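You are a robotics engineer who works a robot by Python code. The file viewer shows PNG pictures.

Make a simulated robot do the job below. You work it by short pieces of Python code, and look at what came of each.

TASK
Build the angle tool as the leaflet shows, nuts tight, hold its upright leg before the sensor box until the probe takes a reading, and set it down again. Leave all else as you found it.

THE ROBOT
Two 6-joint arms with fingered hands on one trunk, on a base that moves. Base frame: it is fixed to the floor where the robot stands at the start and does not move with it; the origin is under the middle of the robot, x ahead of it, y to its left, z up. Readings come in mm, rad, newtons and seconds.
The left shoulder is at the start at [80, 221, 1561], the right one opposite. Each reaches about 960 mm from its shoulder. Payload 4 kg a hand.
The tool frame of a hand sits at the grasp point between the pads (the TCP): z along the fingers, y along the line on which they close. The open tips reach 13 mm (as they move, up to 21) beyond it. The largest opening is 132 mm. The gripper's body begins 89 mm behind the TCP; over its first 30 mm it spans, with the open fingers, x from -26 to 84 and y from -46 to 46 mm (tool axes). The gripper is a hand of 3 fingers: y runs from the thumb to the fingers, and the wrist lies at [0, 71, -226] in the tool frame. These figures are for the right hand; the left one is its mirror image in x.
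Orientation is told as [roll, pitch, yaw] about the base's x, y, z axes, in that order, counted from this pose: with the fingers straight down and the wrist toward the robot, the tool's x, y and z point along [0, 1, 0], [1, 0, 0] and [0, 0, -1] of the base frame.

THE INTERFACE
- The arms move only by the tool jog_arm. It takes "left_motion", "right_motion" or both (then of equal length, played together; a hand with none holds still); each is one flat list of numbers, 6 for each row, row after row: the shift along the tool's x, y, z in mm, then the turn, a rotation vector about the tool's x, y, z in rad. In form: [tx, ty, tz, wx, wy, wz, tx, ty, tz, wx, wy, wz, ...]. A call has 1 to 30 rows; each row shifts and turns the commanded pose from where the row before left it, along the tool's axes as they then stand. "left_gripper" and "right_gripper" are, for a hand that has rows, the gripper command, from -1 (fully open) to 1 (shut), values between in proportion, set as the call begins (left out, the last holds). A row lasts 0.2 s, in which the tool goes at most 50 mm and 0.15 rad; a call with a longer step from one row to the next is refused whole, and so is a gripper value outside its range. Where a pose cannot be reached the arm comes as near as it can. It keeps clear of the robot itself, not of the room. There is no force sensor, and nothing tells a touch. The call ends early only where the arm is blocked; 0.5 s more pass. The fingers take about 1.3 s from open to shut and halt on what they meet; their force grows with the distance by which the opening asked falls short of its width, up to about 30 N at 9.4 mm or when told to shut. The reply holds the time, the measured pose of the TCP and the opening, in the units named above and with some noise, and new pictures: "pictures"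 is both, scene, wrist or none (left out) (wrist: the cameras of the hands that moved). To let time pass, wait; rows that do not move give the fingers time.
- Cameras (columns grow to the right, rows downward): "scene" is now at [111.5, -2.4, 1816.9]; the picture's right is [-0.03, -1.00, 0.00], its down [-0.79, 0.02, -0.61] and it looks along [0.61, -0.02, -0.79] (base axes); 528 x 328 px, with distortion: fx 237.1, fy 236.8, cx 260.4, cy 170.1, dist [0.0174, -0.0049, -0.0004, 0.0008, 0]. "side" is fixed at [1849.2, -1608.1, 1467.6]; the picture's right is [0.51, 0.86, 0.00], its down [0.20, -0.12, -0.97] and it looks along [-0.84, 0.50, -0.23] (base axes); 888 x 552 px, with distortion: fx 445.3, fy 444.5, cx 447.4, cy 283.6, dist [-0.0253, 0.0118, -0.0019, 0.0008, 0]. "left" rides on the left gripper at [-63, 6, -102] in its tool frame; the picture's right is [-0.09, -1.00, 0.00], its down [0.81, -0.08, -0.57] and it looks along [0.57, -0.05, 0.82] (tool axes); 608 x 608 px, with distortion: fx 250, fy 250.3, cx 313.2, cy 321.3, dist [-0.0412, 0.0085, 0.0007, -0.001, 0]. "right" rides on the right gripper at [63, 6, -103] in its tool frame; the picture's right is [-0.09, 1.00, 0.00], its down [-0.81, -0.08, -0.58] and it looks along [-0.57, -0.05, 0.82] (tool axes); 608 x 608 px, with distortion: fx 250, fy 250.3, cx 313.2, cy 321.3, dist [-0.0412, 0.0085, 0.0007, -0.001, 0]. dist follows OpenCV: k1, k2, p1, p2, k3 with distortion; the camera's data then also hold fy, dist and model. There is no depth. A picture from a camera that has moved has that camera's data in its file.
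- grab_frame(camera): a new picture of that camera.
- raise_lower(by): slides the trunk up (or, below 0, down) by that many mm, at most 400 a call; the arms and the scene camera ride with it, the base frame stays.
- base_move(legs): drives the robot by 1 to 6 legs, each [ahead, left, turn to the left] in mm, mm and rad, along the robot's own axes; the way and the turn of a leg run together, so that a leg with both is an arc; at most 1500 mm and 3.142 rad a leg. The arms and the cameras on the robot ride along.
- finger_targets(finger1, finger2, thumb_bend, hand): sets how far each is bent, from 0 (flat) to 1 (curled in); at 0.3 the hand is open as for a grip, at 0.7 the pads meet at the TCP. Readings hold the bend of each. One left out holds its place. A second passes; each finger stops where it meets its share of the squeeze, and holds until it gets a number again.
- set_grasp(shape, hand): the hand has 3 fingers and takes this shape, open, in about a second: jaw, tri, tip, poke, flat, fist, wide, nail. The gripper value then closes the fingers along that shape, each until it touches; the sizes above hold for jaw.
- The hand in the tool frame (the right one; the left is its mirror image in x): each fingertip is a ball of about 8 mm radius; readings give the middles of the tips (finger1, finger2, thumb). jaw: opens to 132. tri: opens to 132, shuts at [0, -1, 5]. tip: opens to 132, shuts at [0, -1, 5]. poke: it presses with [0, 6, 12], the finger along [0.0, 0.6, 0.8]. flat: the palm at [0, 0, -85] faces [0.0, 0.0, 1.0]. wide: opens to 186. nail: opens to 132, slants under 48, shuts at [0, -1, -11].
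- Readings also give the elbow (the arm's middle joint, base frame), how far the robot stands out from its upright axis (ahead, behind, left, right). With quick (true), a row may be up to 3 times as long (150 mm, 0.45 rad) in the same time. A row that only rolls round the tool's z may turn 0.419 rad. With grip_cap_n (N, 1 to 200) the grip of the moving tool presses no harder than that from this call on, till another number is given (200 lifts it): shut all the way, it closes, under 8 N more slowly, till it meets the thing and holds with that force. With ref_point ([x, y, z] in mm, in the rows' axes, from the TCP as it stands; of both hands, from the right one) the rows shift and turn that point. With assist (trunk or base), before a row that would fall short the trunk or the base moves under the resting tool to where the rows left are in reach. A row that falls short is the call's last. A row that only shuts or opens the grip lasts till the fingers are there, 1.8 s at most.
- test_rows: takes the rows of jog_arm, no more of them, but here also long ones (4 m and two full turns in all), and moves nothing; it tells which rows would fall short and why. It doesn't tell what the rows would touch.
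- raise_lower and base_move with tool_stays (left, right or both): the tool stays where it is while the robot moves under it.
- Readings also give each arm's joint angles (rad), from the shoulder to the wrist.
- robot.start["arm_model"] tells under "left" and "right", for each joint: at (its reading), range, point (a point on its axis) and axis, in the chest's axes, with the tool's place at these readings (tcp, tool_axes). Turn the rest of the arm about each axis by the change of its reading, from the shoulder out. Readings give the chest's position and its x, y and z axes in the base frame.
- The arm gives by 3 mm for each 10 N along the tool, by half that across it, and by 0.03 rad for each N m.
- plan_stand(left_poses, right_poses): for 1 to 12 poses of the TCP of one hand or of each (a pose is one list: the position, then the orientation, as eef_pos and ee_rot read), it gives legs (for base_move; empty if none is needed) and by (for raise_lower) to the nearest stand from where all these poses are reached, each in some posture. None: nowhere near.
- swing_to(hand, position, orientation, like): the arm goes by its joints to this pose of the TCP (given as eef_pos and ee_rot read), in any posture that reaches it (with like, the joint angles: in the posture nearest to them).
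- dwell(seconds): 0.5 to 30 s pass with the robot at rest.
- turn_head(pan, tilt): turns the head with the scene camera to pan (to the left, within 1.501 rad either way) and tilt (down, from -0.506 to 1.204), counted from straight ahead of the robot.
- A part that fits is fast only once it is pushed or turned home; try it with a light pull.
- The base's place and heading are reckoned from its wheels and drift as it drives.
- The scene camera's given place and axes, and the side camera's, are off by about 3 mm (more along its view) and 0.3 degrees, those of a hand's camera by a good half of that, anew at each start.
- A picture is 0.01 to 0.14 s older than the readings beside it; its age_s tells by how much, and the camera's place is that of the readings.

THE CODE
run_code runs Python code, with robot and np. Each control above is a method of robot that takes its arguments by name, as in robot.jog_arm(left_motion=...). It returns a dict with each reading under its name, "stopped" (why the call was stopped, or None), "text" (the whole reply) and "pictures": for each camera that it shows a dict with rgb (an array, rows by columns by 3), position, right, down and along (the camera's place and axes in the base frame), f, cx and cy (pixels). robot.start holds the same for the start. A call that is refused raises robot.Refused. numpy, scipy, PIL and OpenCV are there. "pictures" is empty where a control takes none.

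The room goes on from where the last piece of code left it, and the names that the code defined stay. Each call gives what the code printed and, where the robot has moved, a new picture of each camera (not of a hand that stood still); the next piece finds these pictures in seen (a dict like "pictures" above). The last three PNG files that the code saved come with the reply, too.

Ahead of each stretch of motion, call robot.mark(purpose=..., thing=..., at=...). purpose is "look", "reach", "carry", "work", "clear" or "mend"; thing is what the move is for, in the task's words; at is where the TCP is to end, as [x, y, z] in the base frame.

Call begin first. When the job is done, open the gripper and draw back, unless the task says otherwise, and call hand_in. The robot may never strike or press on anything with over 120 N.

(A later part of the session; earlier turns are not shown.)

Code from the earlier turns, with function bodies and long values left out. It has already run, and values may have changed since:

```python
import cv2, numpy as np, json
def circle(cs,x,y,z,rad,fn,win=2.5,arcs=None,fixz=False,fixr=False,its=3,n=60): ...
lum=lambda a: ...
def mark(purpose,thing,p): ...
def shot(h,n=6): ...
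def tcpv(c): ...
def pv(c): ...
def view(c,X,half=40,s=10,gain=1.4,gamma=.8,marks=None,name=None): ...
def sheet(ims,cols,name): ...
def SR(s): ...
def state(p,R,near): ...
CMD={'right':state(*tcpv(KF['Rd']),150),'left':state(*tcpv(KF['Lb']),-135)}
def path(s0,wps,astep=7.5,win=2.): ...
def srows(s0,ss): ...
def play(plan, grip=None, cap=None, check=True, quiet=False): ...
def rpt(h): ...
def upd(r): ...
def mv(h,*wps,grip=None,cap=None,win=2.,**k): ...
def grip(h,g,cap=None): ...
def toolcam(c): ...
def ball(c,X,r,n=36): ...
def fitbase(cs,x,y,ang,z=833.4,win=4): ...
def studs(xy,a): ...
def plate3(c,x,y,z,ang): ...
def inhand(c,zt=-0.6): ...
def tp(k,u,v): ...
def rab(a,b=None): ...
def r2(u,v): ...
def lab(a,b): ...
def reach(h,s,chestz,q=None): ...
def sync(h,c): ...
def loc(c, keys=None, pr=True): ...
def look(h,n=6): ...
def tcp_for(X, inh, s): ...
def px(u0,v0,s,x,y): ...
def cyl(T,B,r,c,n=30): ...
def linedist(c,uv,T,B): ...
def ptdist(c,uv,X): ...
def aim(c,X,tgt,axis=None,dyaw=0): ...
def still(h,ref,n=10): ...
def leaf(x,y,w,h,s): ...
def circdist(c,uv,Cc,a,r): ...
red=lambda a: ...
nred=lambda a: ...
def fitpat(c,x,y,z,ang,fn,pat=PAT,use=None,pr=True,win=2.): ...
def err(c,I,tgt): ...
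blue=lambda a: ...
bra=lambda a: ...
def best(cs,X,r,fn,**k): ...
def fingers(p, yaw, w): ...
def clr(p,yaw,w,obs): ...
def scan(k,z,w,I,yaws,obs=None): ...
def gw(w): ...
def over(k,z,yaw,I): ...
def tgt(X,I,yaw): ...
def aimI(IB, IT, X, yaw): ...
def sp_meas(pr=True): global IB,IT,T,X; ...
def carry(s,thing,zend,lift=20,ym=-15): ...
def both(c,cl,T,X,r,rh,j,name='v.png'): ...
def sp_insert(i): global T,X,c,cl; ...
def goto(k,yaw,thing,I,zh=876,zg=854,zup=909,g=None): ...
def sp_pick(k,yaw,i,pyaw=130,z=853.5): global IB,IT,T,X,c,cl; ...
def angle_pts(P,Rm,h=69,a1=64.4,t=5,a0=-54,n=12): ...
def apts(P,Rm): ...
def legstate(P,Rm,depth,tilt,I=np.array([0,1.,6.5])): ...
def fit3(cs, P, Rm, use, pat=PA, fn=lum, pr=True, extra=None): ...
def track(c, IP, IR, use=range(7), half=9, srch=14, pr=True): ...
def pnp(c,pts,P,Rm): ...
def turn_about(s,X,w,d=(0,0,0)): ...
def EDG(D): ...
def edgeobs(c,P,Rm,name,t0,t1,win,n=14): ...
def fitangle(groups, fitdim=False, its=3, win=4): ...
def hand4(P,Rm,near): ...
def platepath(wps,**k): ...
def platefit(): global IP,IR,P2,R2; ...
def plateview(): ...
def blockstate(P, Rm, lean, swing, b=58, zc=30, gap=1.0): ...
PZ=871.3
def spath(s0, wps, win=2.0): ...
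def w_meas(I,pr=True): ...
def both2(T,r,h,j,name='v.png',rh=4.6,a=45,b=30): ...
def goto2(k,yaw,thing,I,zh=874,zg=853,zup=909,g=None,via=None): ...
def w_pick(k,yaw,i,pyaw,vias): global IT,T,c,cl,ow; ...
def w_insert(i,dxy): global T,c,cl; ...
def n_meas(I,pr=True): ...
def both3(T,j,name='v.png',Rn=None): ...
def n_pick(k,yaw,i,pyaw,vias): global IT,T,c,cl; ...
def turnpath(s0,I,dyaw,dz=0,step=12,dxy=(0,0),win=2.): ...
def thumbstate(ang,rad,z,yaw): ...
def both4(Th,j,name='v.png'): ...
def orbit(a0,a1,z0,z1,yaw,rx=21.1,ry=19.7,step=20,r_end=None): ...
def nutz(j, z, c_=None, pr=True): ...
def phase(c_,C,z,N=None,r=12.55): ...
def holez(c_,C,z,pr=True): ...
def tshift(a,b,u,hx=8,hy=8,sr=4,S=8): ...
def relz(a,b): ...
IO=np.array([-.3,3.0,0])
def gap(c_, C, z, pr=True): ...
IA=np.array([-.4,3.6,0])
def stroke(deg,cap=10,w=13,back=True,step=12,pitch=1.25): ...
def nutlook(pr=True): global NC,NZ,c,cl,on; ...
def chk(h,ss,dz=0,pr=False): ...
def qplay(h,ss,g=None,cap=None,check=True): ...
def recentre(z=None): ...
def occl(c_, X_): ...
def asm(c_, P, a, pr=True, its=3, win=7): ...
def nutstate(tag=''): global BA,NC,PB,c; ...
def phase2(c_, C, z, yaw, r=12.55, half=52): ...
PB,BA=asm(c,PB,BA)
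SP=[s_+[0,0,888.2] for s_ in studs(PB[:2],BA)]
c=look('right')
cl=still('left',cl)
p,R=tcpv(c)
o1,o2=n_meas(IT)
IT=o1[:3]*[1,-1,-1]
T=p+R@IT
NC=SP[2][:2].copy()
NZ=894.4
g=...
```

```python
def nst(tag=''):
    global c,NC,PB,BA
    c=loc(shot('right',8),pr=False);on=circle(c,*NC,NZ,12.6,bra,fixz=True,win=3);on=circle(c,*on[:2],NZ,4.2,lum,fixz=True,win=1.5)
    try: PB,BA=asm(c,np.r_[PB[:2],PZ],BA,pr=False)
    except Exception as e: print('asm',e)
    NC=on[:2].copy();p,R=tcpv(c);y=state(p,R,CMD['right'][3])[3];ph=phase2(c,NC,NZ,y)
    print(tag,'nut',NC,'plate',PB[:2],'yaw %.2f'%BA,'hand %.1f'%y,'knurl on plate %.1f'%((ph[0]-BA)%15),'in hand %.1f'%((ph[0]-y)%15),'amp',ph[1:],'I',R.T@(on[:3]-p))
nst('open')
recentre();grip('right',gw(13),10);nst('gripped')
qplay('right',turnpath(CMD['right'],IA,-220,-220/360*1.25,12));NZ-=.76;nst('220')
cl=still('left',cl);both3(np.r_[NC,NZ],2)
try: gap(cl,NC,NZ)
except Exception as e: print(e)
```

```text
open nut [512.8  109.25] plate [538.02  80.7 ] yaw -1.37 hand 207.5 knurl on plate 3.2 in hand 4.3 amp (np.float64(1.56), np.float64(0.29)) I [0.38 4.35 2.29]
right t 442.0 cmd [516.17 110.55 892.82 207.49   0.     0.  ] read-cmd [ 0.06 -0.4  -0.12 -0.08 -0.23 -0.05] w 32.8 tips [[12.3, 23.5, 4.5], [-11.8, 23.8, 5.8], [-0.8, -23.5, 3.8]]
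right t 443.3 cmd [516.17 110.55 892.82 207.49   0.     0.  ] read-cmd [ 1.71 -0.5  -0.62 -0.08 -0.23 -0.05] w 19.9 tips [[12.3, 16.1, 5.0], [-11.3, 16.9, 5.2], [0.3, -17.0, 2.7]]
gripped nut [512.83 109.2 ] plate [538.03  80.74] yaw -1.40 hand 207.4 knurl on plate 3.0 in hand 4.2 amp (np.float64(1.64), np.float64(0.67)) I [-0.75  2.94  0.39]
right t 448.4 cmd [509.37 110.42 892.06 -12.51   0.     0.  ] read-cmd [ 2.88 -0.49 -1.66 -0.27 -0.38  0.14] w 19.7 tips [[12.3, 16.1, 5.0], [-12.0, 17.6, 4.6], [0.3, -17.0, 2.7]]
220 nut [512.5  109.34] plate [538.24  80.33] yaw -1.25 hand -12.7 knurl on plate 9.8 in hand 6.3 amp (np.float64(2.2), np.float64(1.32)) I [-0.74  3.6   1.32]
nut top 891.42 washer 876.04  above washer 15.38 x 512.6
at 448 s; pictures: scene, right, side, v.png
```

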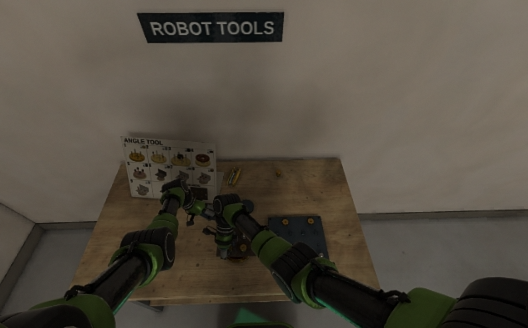

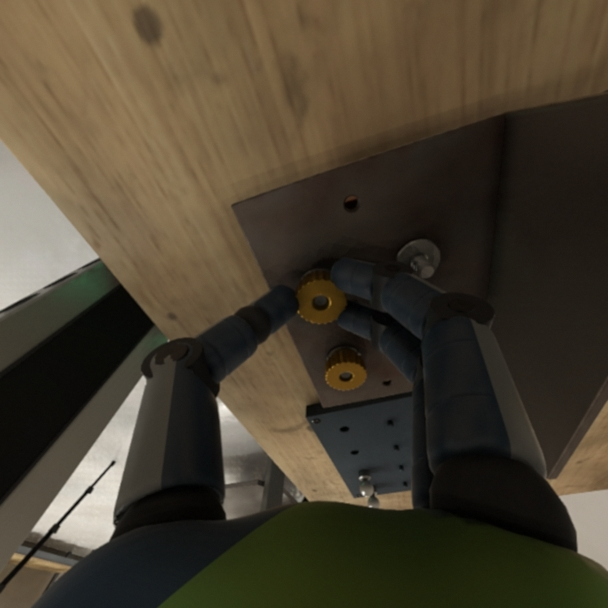

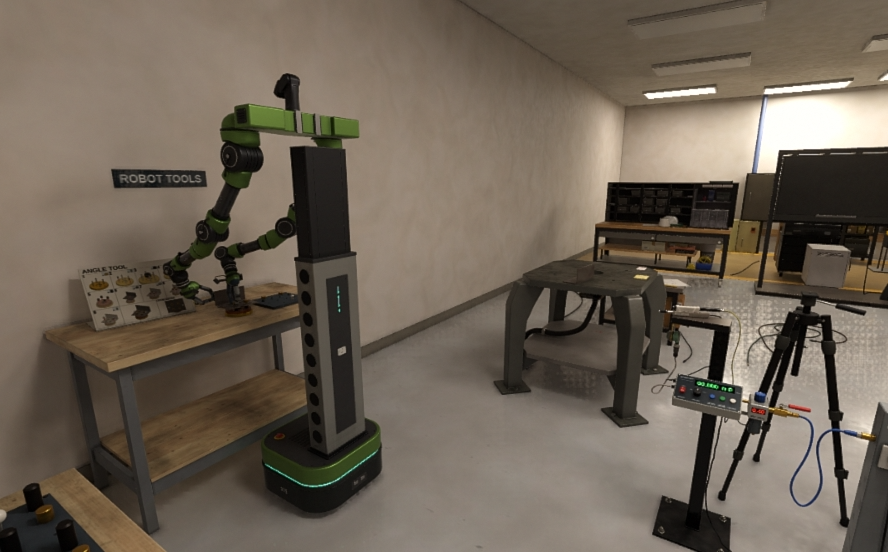

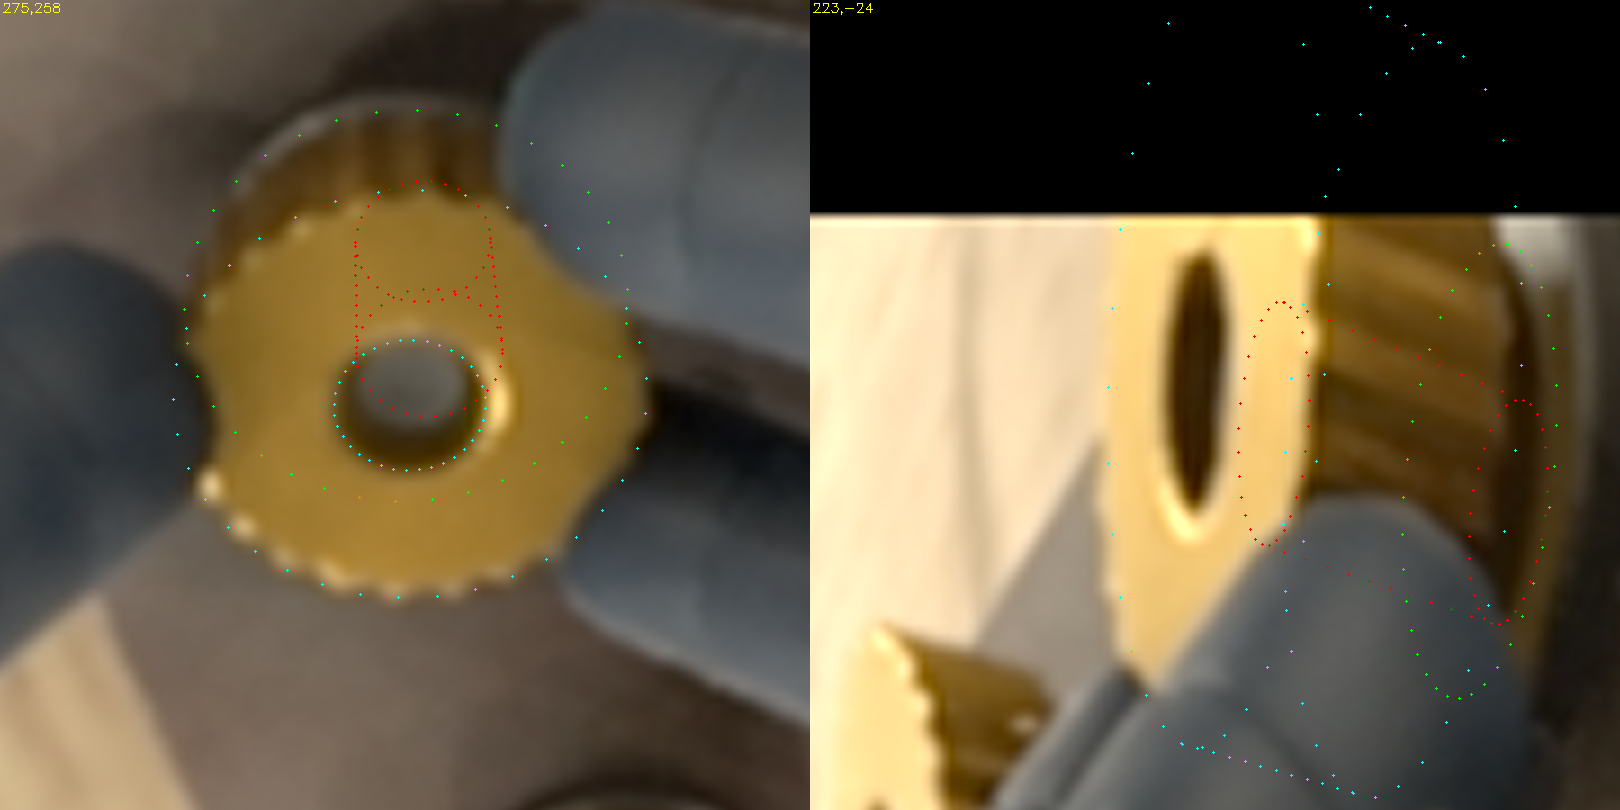

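```python
cl0=cl
grip('right',gw(8),25);nst('firm')
for n_ in range(3):
    b0=BA;qplay('right',turnpath(CMD['right'],IA,-22,-22/360*1.25,10,win=1.));nst('+22')
    if BA<b0-.5: break
cl=still('left',cl);both3(np.r_[NC,NZ],2)
try: gap(cl,NC,NZ)
except Exception as e: print(e)
```

```text
right t 449.0 cmd [509.37 110.42 892.06 -12.51   0.     0.  ] read-cmd [ 3.01 -0.45 -1.96 -0.27 -0.38  0.14] w 19.1 tips [[12.1, 15.2, 5.3], [-11.9, 17.2, 5.4], [0.1, -16.0, 2.9]]
firm nut [512.47 109.37] plate [538.22  80.35] yaw -1.25 hand -12.7 knurl on plate 9.5 in hand 6.0 amp (np.float64(2.3), np.float64(1.27)) I [-0.74  3.48  1.01]
right t 450.3 cmd [510.06 111.62 891.98 -34.51   0.     0.  ] read-cmd [ 1.63 -1.04 -1.08 -0.05 -0.39  0.34] w 19.1 tips [[12.1, 15.2, 5.3], [-11.9, 17.2, 5.4], [0.1, -16.0, 2.9]]
+22 nut [512.45 109.25] plate [538.08  80.52] yaw -1.07 hand -34.5 knurl on plate 2.8 in hand 6.2 amp (np.float64(2.39), np.float64(1.35)) I [-0.88  3.46  1.02]
right t 451.6 cmd [511.14 112.47 891.9  -56.51   0.     0.  ] read-cmd [ 1.21 -0.67  0.4  -0.23 -0.35  0.11] w 19.1 tips [[12.1, 15.2, 5.3], [-12.1, 15.9, 5.2], [0.1, -16.0, 2.9]]
+22 nut [512.5  109.15] plate [537.7   80.43] yaw -1.13 hand -56.8 knurl on plate 10.6 in hand 6.3 amp (np.float64(2.59), np.float64(1.56)) I [-0.76  3.52  1.2 ]
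right t 452.9 cmd [512.47 112.85 891.83 -78.51   0.     0.  ] read-cmd [ 1.19 -2.21 -0.43 -0.23 -0.28  0.24] w 19.1 tips [[12.1, 15.2, 5.3], [-12.1, 15.9, 5.2], [0.1, -16.0, 2.9]]
+22 nut [512.55 108.98] plate [537.71  80.32] yaw -1.12 hand -78.7 knurl on plate 3.6 in hand 6.2 amp (np.float64(1.68), np.float64(2.11)) I [-0.73  3.59  0.98]
nut top 890.75 washer 875.16  above washer 15.60 x 512.3
at 453 s; pictures: scene, right, side, v.png
```

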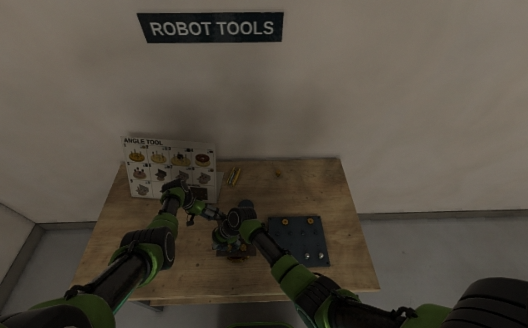

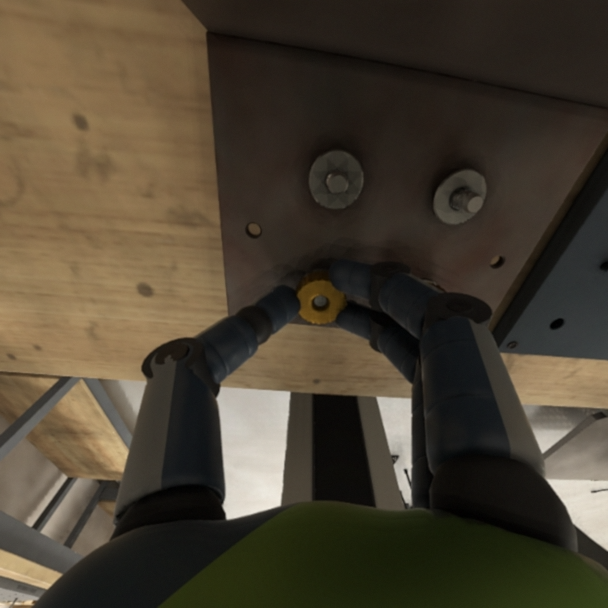

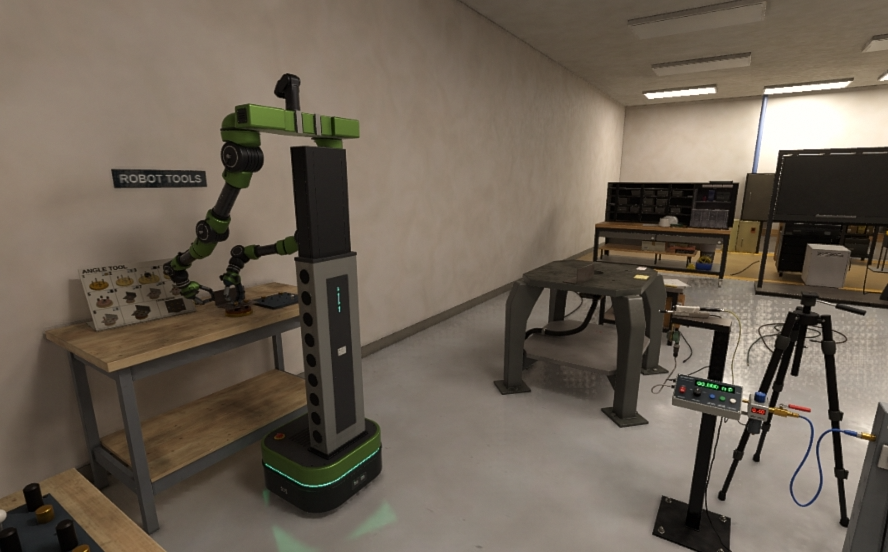

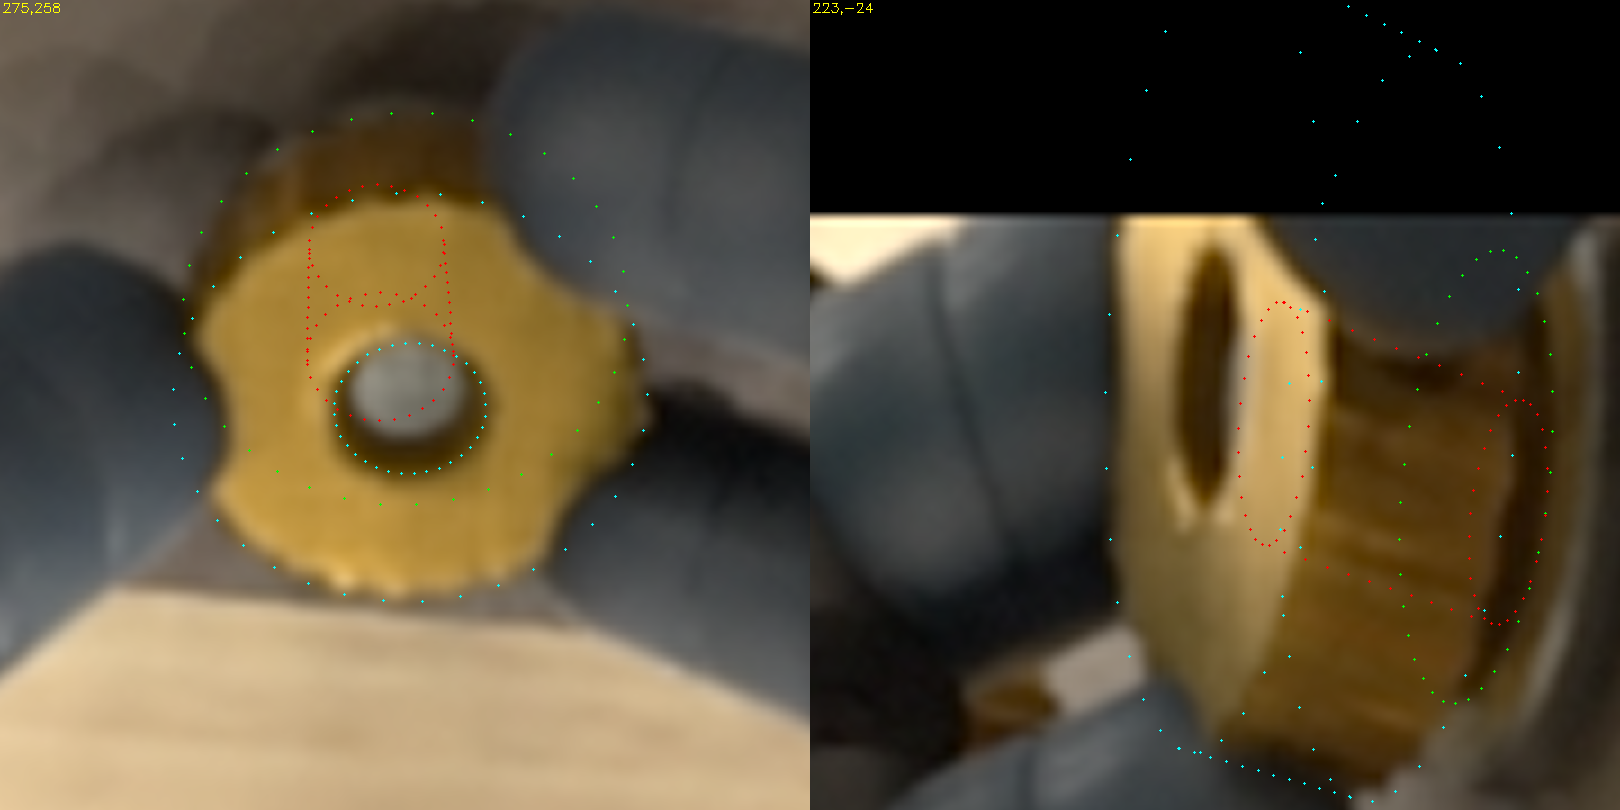

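```python
for n_ in range(2):
    b0=BA;qplay('right',turnpath(CMD['right'],IA,-23,-23/360*1.25,10,win=1.));nst('+23')
    if BA<b0-.5: break
cl=still('left',cl);both3(np.r_[NC,NZ],2)
try: gap(cl,NC,NZ)
except Exception as e: print(e)
```

```text
right t 454.3 cmd [ 513.91  112.7   891.75 -101.51    0.      0.  ] read-cmd [ 1.19 -3.18 -2.05 -0.15 -0.49  0.45] w 19.3 tips [[12.2, 15.0, 4.2], [-12.1, 15.9, 5.2], [0.1, -16.0, 2.9]]
+23 nut [512.63 108.88] plate [537.5  80.5] yaw -1.33 hand -101.6 knurl on plate 12.1 in hand 7.4 amp (np.float64(1.41), np.float64(1.01)) I [-0.56  3.45  0.77]
right t 455.8 cmd [ 515.16  111.99  891.67 -124.51    0.      0.  ] read-cmd [-0.13 -1.75 -0.87 -0.46 -0.25  0.24] w 19.3 tips [[12.2, 15.0, 4.2], [-12.0, 15.8, 3.5], [0.1, -16.0, 2.9]]
+23 nut [512.59 108.76] plate [537.7   80.43] yaw -1.16 hand -124.8 knurl on plate 3.8 in hand 7.4 amp (np.float64(1.59), np.float64(1.41)) I [-0.39  3.39  0.66]
nut top 888.11 washer 875.22  above washer 12.89 x 522.4
at 456 s; pictures: scene, right, side, v.png
```

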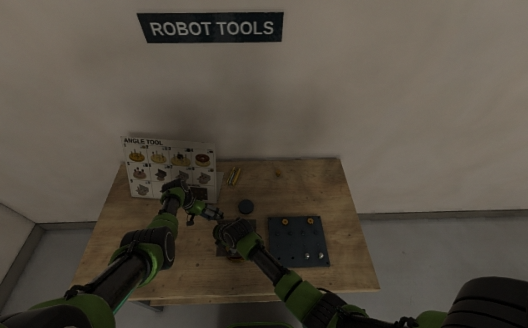

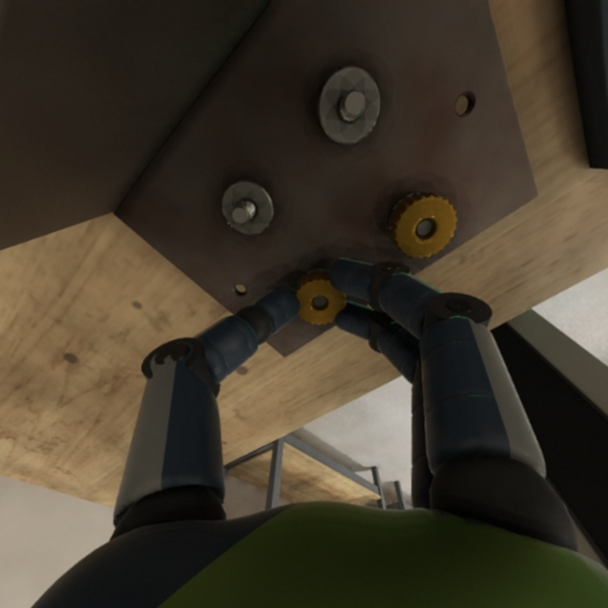

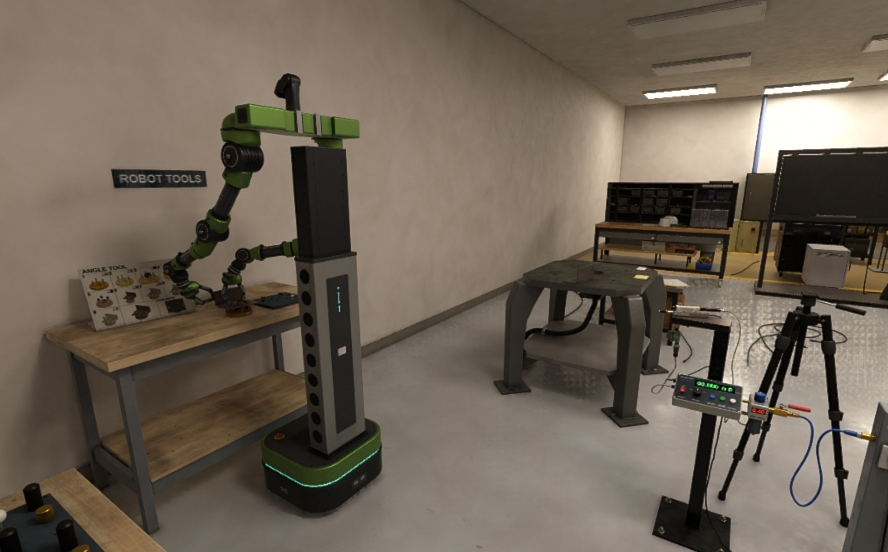

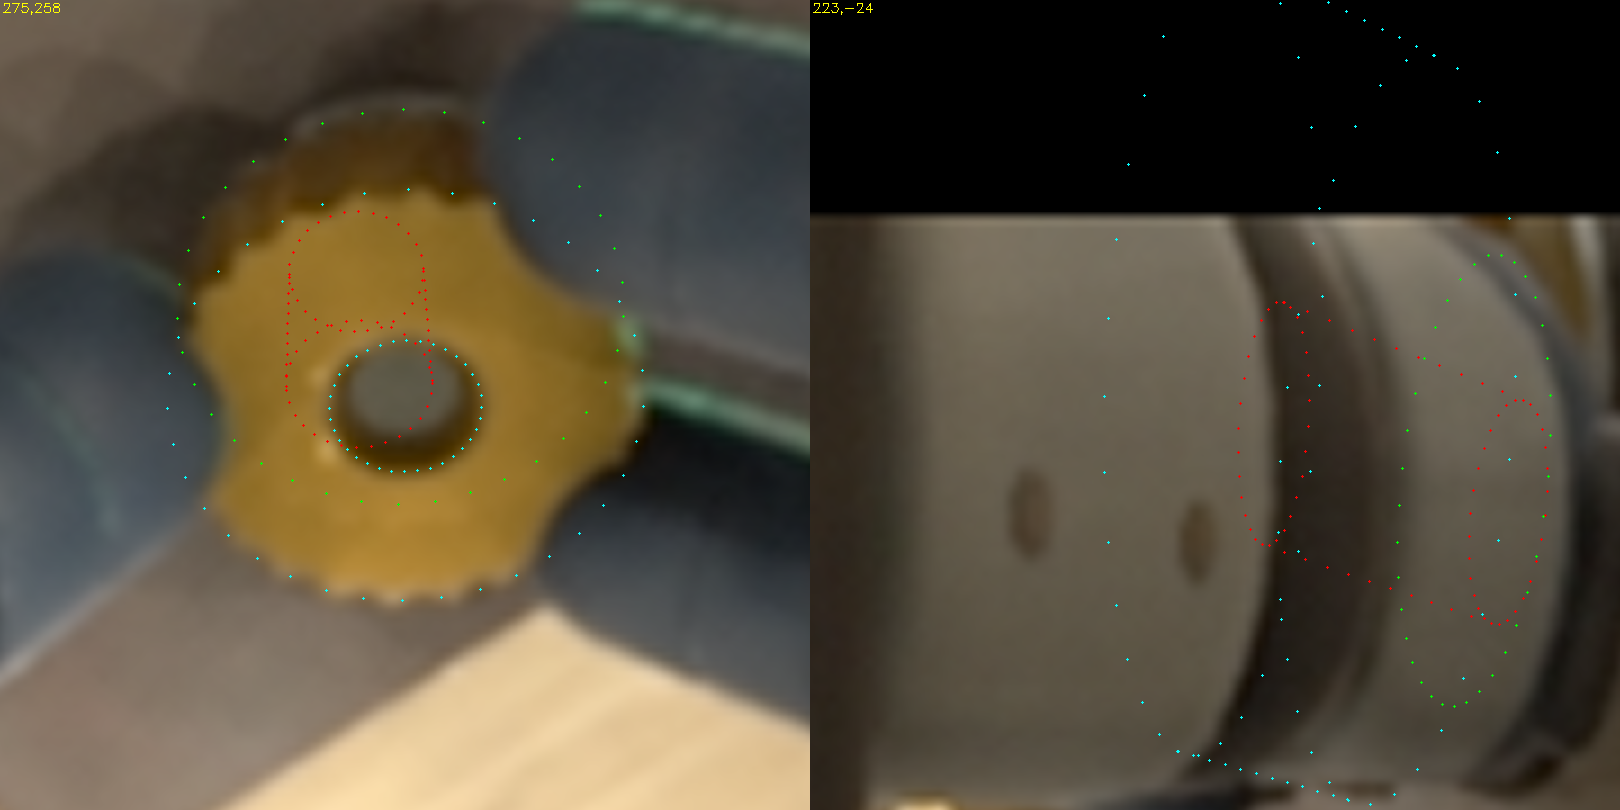

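```python
grip('right',gw(32));qplay('right',turnpath(CMD['right'],IO,320,0,18))
g=nutlook();nst('open');both3(np.r_[NC,NZ],2)
print('nut3',gap(cl,np.array([511.3,53.2]),890.4))
```

```text
right t 457.2 cmd [ 515.16  111.99  891.67 -124.51    0.      0.  ] read-cmd [ 0.6   0.24  2.03 -0.35 -0.17  0.05] w 32.9 tips [[11.7, 24.5, 5.2], [-12.4, 24.2, 4.6], [0.2, -24.7, 3.9]]
right t 461.8 cmd [516.19 110.2  891.67 195.49   0.     0.  ] read-cmd [ 0.08 -0.4   0.63  0.11 -0.34 -0.27] w 32.9 tips [[11.7, 24.5, 5.2], [-12.4, 24.2, 4.6], [0.2, -24.7, 3.9]]
loc n 282 err [0.03 0.07] sd [0.19 0.16 0.14 0.64 0.64 0.46]
vis right [516.42 110.59 893.35] [   0.57    0.29 -164.45] d [-0.21 -0.33 -0.16  2.63  0.33  2.83]
nut top 890.32 washer 874.78  above washer 15.54 x 512.3
[512.31 108.8  890.64  12.51   0.08  60.  ] (np.int64(24), np.float64(1.8), np.float32(12.1)) in hand [0.59 4.46 2.69]
open nut [512.26 108.81] plate [537.43  80.08] yaw -1.16 hand 195.5 knurl on plate 3.6 in hand 1.9 amp (np.float64(1.52), np.float64(0.25)) I [0.54 4.47 2.66]
nut top 890.06 washer 875.61  above washer 14.45 x 518.5
nut3 14.446805122784326
at 462 s; pictures: scene, right, side, v.png
```

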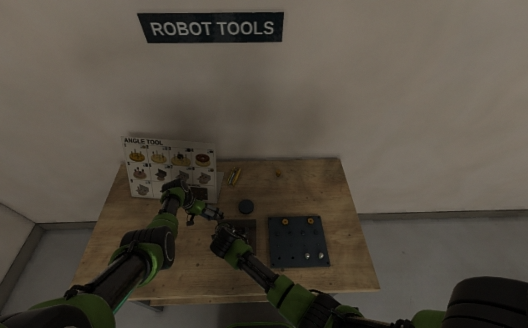

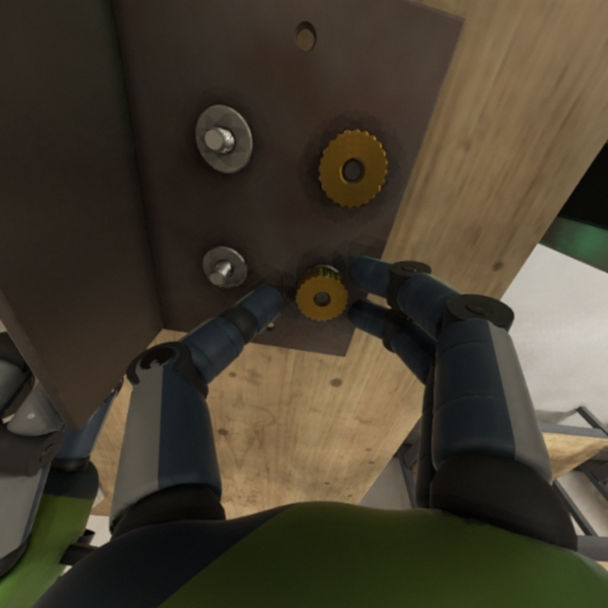

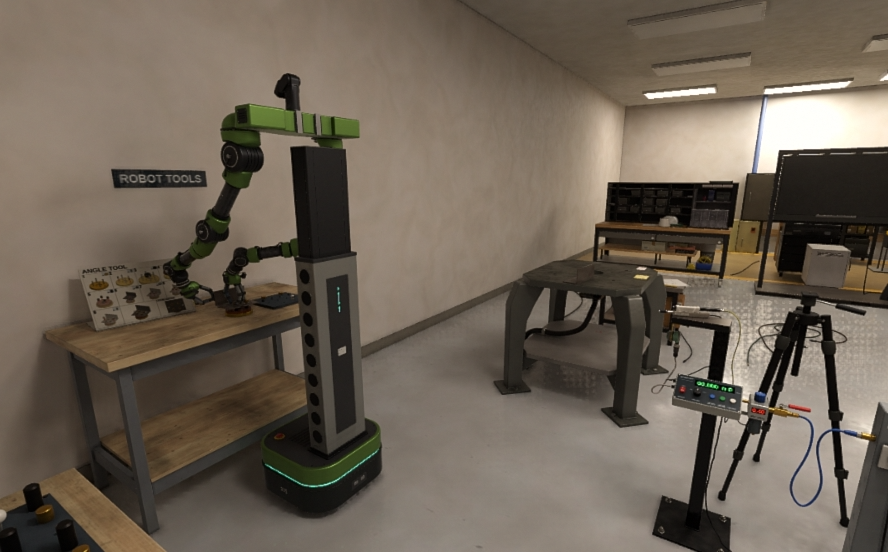

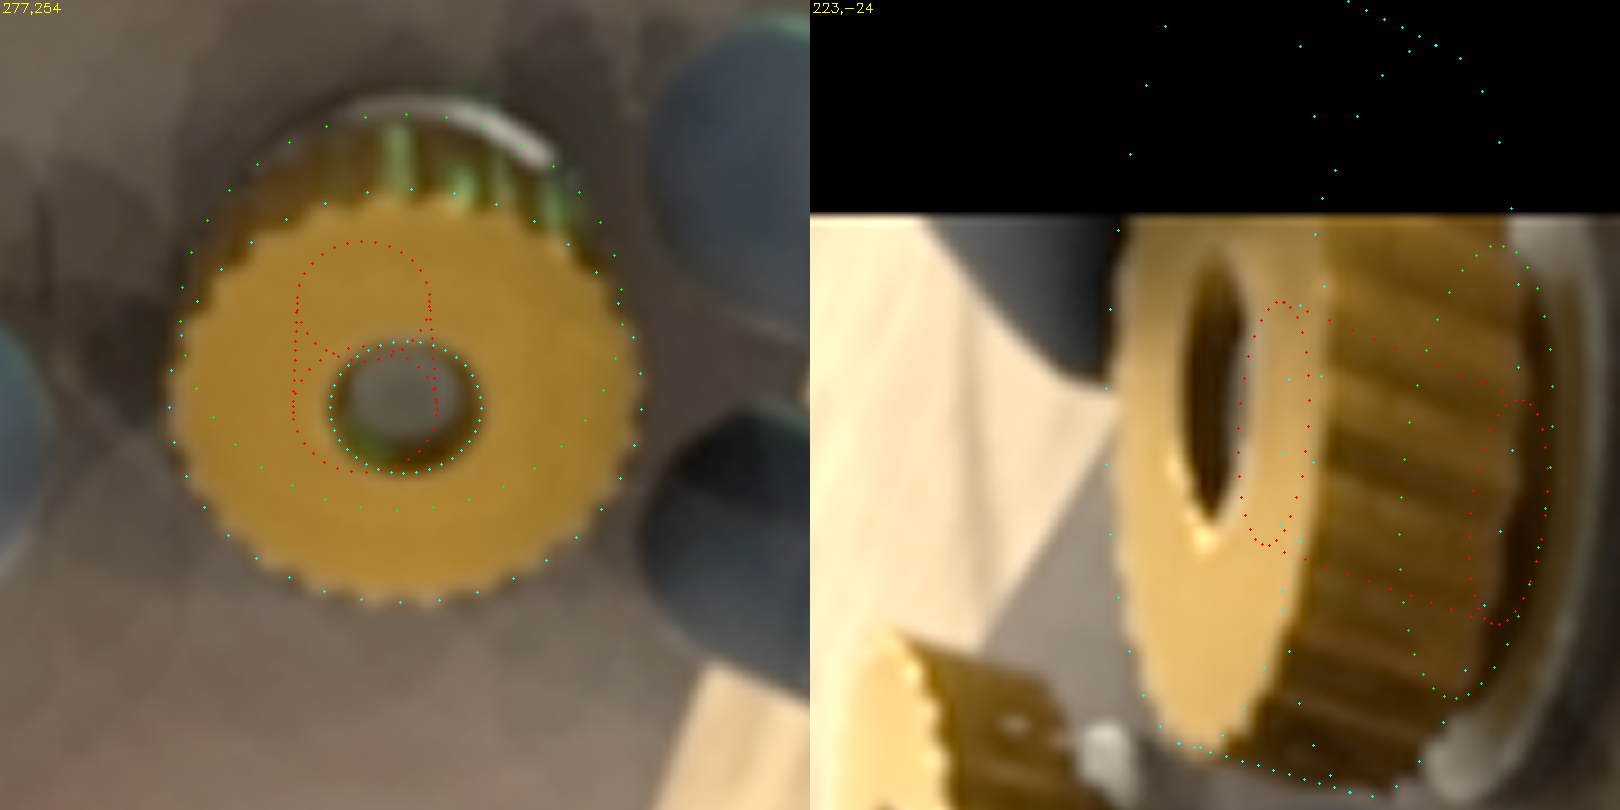

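```python
def nst(tag=''):
    global c,NC,PB,BA
    c=loc(shot('right',8),pr=False);on=circle(c,*NC,NZ,12.6,bra,fixz=True,win=3);on=circle(c,*on[:2],NZ,4.2,lum,fixz=True,win=1.5)
    try: PB,BA=asm(c,np.r_[PB[:2],PZ],BA,pr=False)
    except Exception as e: print('asm',e)
    NC=on[:2].copy();p,R=tcpv(c);y=state(p,R,CMD['right'][3])[3];ph=phase2(c,NC,NZ,y)
    print(tag,'nut',NC,'plate',PB[:2],'yaw %.2f'%BA,'hand %.1f (cmd %.1f)'%(y,CMD['right'][3]),'knurl on plate %.1f'%((ph[0]-BA)%15),'in hand %.1f'%((ph[0]-y)%15),'amp %.1f %.1f'%ph[1:],'I',R.T@(on[:3]-p))
    return (ph[0]-BA)%15,(ph[0]-y)%15
wrap15=lambda a:(a+7.5)%15-7.5
recentre();grip('right',gw(8),25);k0=nst('firm');b0=BA
for n_ in range(7):
    qplay('right',turnpath(CMD['right'],IA,-22,-22/360*1.25,10,win=1.));k1=nst('+22')
    if BA<b0-.6 or abs(wrap15(k1[1]-k0[1]))>2: break
```

```text
right t 462.7 cmd [515.84 109.39 891.94 195.54   0.     0.  ] read-cmd [ 0.06  0.15  0.06 -0.1  -0.38 -0.34] w 32.9 tips [[11.7, 24.5, 5.2], [-12.4, 24.2, 4.6], [0.2, -24.7, 3.9]]
right t 463.9 cmd [515.84 109.39 891.94 195.54   0.     0.  ] read-cmd [ 0.72 -0.32 -1.04 -0.1  -0.41 -0.23] w 19.2 tips [[12.5, 15.9, 4.9], [-11.9, 17.7, 4.9], [-0.5, -15.7, 3.5]]
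firm nut [512.2  108.81] plate [537.43  79.93] yaw -1.09 hand 195.4 (cmd 195.5) knurl on plate 3.3 in hand 1.8 amp 1.7 0.9 I [-0.29  3.45  0.17]
right t 465.2 cmd [515.8  108.01 891.86 173.54   0.     0.  ] read-cmd [-0.61  0.21 -1.76  0.07 -0.1   0.13] w 19.1 tips [[12.4, 15.0, 3.9], [-11.9, 17.7, 4.9], [-0.5, -15.7, 3.5]]
+22 nut [512.14 108.79] plate [537.07  80.47] yaw -0.28 hand 173.7 (cmd 173.5) knurl on plate 13.8 in hand 4.8 amp 1.4 0.6 I [-0.26  3.52 -0.08]
at 465 s; pictures: scene, right, side
```

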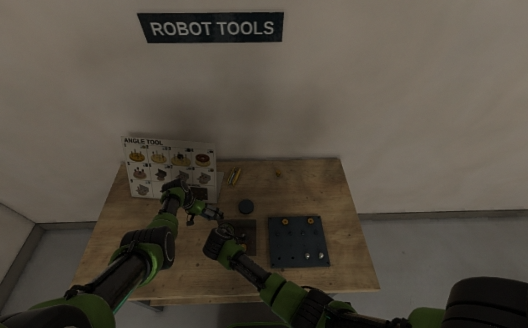

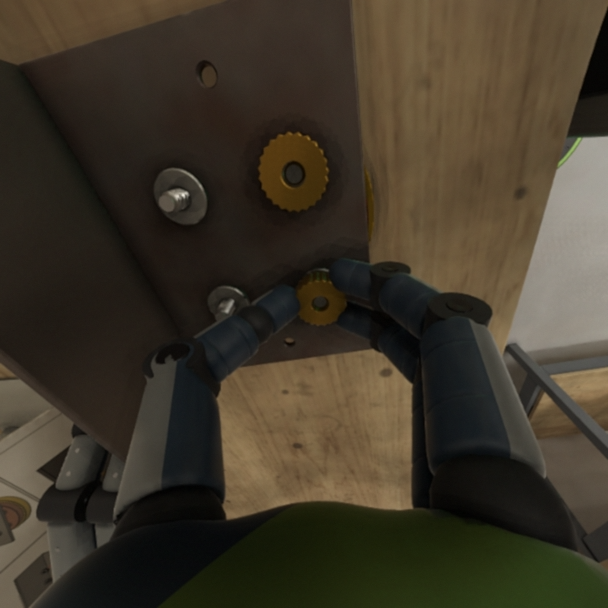

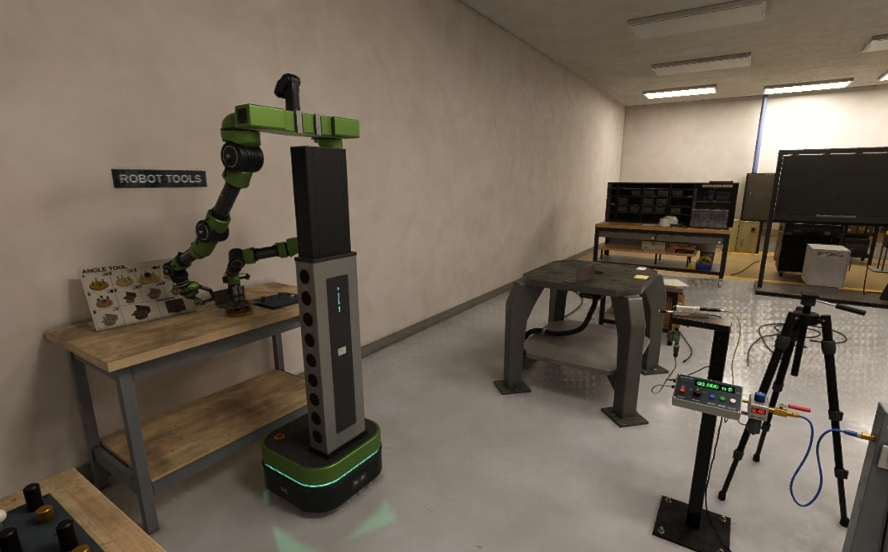

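```python
k0=k1
for n_ in range(4):
    qplay('right',turnpath(CMD['right'],IA,-11,-11/360*1.25,11,win=1.),g=gw(6) if n_==0 else None,cap=200 if n_==0 else None);k1=nst('+11')
    adv=(k0[0]-k1[0]+2)%15-2;print('   nut advanced',round(adv,1));k0=k1
    if adv<3 or BA<-3.5: break
```

```text
right t 466.2 cmd [515.58 107.35 891.83 162.54   0.     0.  ] read-cmd [ 0.55  0.93 -1.33  0.24 -0.05 -0.16] w 19.2 tips [[12.4, 15.0, 3.9], [-11.9, 17.7, 4.9], [-0.5, -15.7, 3.5]]
+11 nut [511.97 108.68] plate [537.11  80.4 ] yaw -0.27 hand 162.7 (cmd 162.5) knurl on plate 3.4 in hand 5.4 amp 1.4 0.7 I [-0.27  3.58 -0.27]
   nut advanced 10.4
right t 467.4 cmd [515.24 106.75 891.79 151.54   0.     0.  ] read-cmd [ 0.53  1.28 -1.29 -0.1  -0.11 -0.2 ] w 19.2 tips [[12.4, 15.0, 3.9], [-12.0, 16.2, 5.1], [-0.5, -15.7, 3.5]]
+11 nut [511.81 108.63] plate [536.99  81.02] yaw -1.18 hand 151.6 (cmd 151.5) knurl on plate 8.4 in hand 5.6 amp 1.2 0.8 I [-0.09  3.55 -0.37]
   nut advanced 10.0
right t 468.3 cmd [514.79 106.22 891.75 140.54   0.     0.  ] read-cmd [ 0.44  0.39 -0.75  0.18 -0.05  0.12] w 19.2 tips [[12.4, 15.0, 3.9], [-11.5, 16.9, 5.2], [-0.5, -15.7, 3.5]]
+11 nut [511.74 108.77] plate [536.92  81.08] yaw -1.13 hand 140.7 (cmd 140.5) knurl on plate 13.3 in hand 6.5 amp 1.4 0.8 I [-0.25  3.56 -0.19]
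   nut advanced 10.0
right t 469.4 cmd [514.25 105.78 891.71 129.54   0.     0.  ] read-cmd [ 0.44  0.66 -0.81  0.12 -0.02 -0.24] w 19.3 tips [[12.4, 15.0, 3.9], [-12.1, 15.9, 5.4], [-0.5, -15.7, 3.5]]
+11 nut [511.73 108.92] plate [536.98  81.09] yaw -1.28 hand 129.9 (cmd 129.5) knurl on plate 3.0 in hand 6.8 amp 1.5 1.0 I [-0.35  3.39 -0.29]
   nut advanced 10.4
at 469 s; pictures: scene, right, side
```

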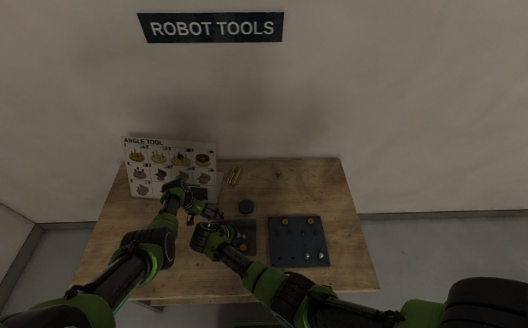

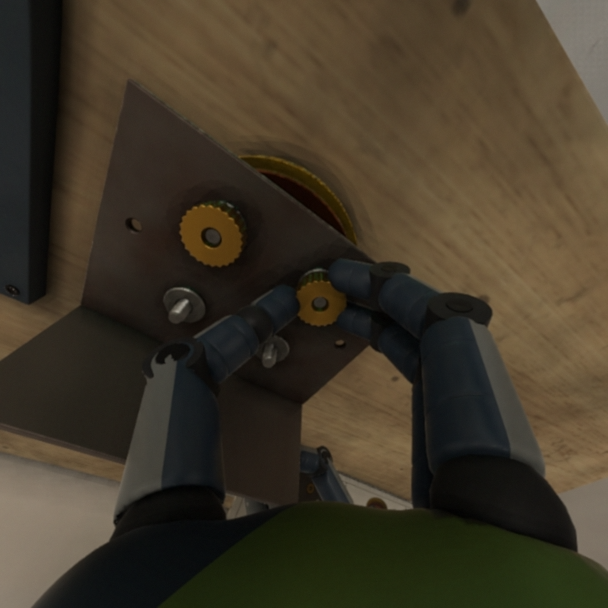

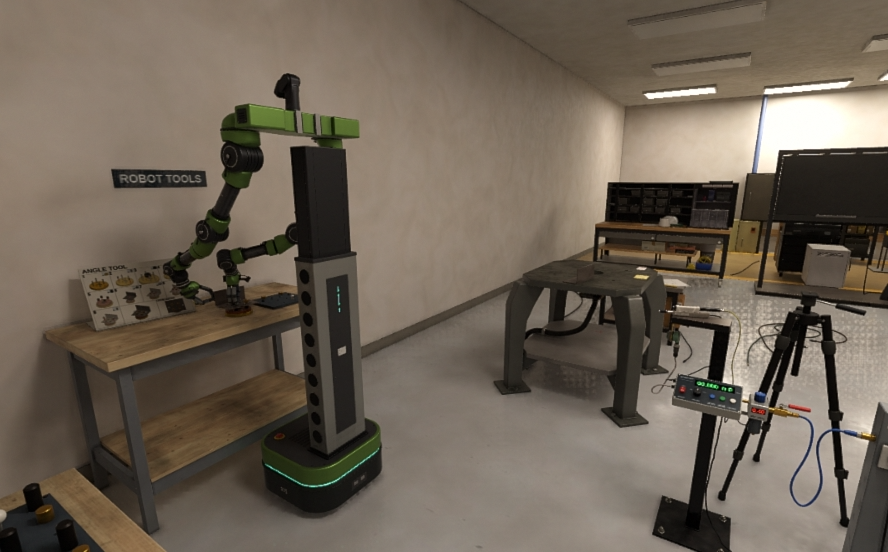

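```python
for n_ in range(6):
    qplay('right',turnpath(CMD['right'],IA,-22,-22/360*1.25,11,win=1.));k1=nst('+22')
    slip=(k1[1]-k0[1]+2)%15-2;print('   slip',round(slip,1));k0=k1
    if slip>3.5 or BA<-3.: break
cl=still('left',cl);both3(np.r_[NC,NZ],2)
try: gap(cl,NC,NZ)
except Exception as e: print(e)
```

```text
right t 470.5 cmd [512.97 105.26 891.64 107.54   0.     0.  ] read-cmd [-0.53  1.04 -1.64  0.18 -0.27  0.09] w 19.4 tips [[12.4, 15.0, 3.9], [-12.1, 15.9, 5.4], [-0.5, -15.7, 3.5]]
+22 nut [511.58 109.07] plate [537.17  81.14] yaw -1.44 hand 107.8 (cmd 107.5) knurl on plate 12.0 in hand 7.8 amp 1.5 1.0 I [-0.29  3.47 -0.43]
   slip 1.0
right t 471.6 cmd [511.59 105.26 891.56  85.54   0.     0.  ] read-cmd [-1.36  0.31 -1.96  0.29 -0.16  0.13] w 19.3 tips [[11.2, 14.2, 4.3], [-12.2, 16.2, 4.9], [0.1, -14.6, 3.1]]
+22 nut [511.52 109.27] plate [537.07  80.57] yaw -1.31 hand 85.8 (cmd 85.5) knurl on plate 12.1 in hand 0.0 amp 1.6 0.9 I [-1.78  3.64 -0.26]
   slip 7.2
nut top 889.02 washer 876.11  above washer 12.91 x 516.7
at 472 s; pictures: scene, right, side, v.png
```

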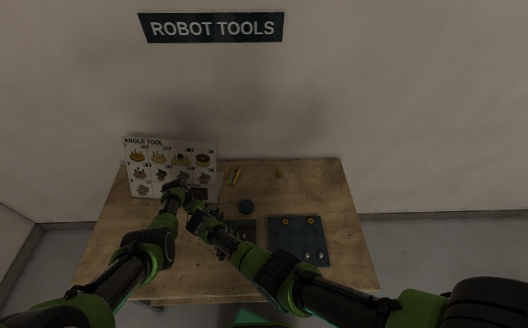

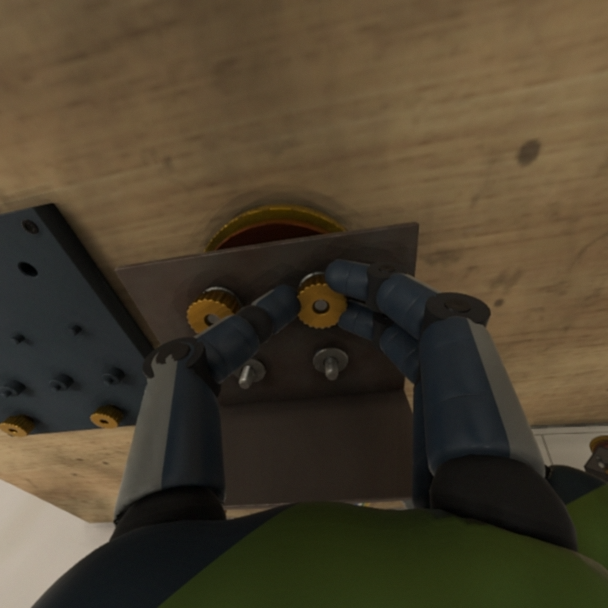

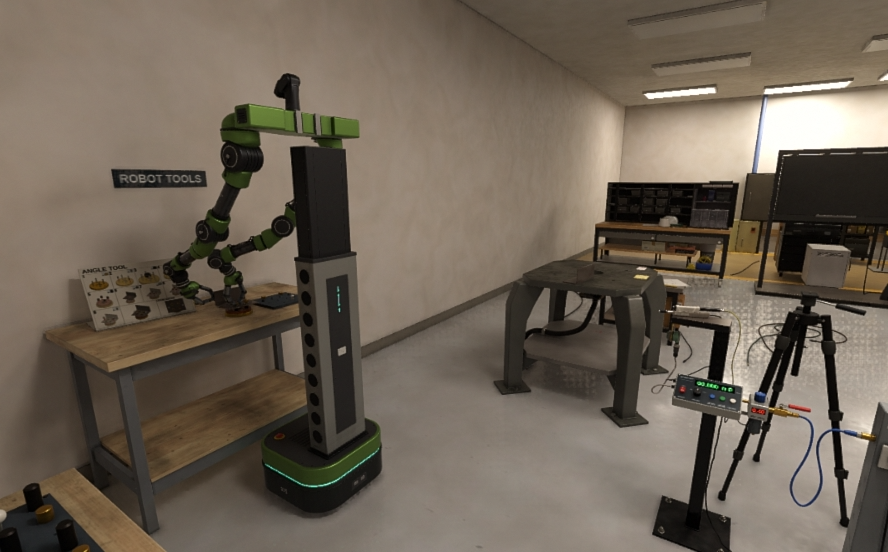

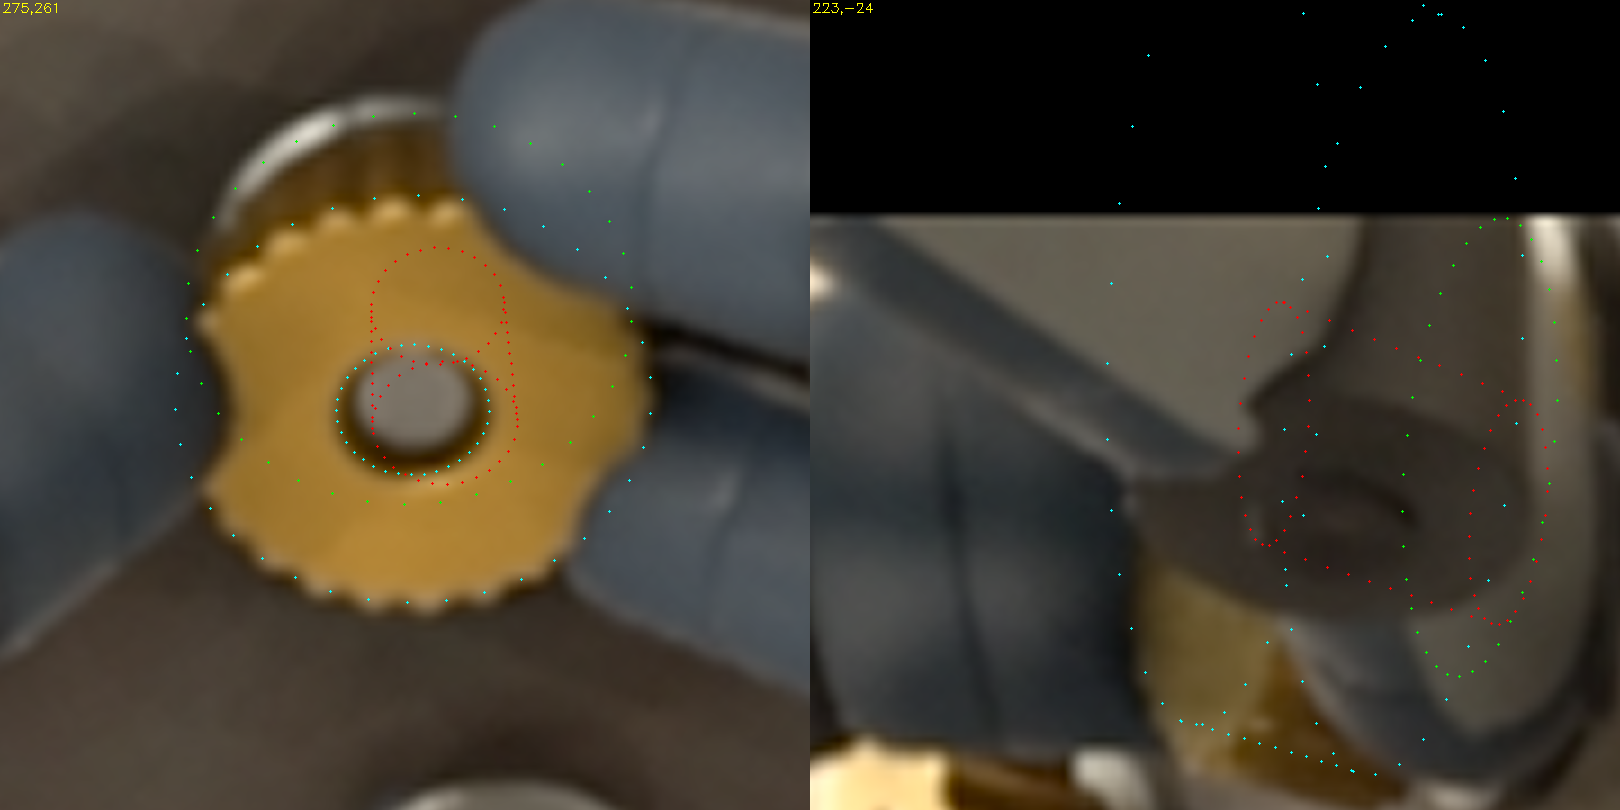

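```python
for n_ in range(2):
    qplay('right',turnpath(CMD['right'],IA,-10,0,11,win=1.));k1=nst('+10')
    adv=(k0[0]-k1[0]+2)%15-2;print('   nut advanced',round(adv,1));k0=k1
    if adv<2 or BA<-3.5: break
view(c,np.r_[NC,NZ],half=50,s=9,gain=1.8,gamma=.75,name='a.png');
```

```text
right t 472.6 cmd [510.98 105.43 891.56  75.54   0.     0.  ] read-cmd [-0.94  2.51 -2.76  0.32 -0.24  0.  ] w 18.5 tips [[12.4, 12.4, 3.5], [-11.5, 17.6, 5.3], [0.1, -14.6, 3.1]]
+10 nut [511.63 109.43] plate [537.11  80.37] yaw -1.35 hand 75.9 (cmd 75.5) knurl on plate 11.6 in hand 9.4 amp 1.5 0.4 I [-3.28  3.53 -0.14]
   nut advanced 0.5
at 473 s; pictures: scene, right, side, a.png
```

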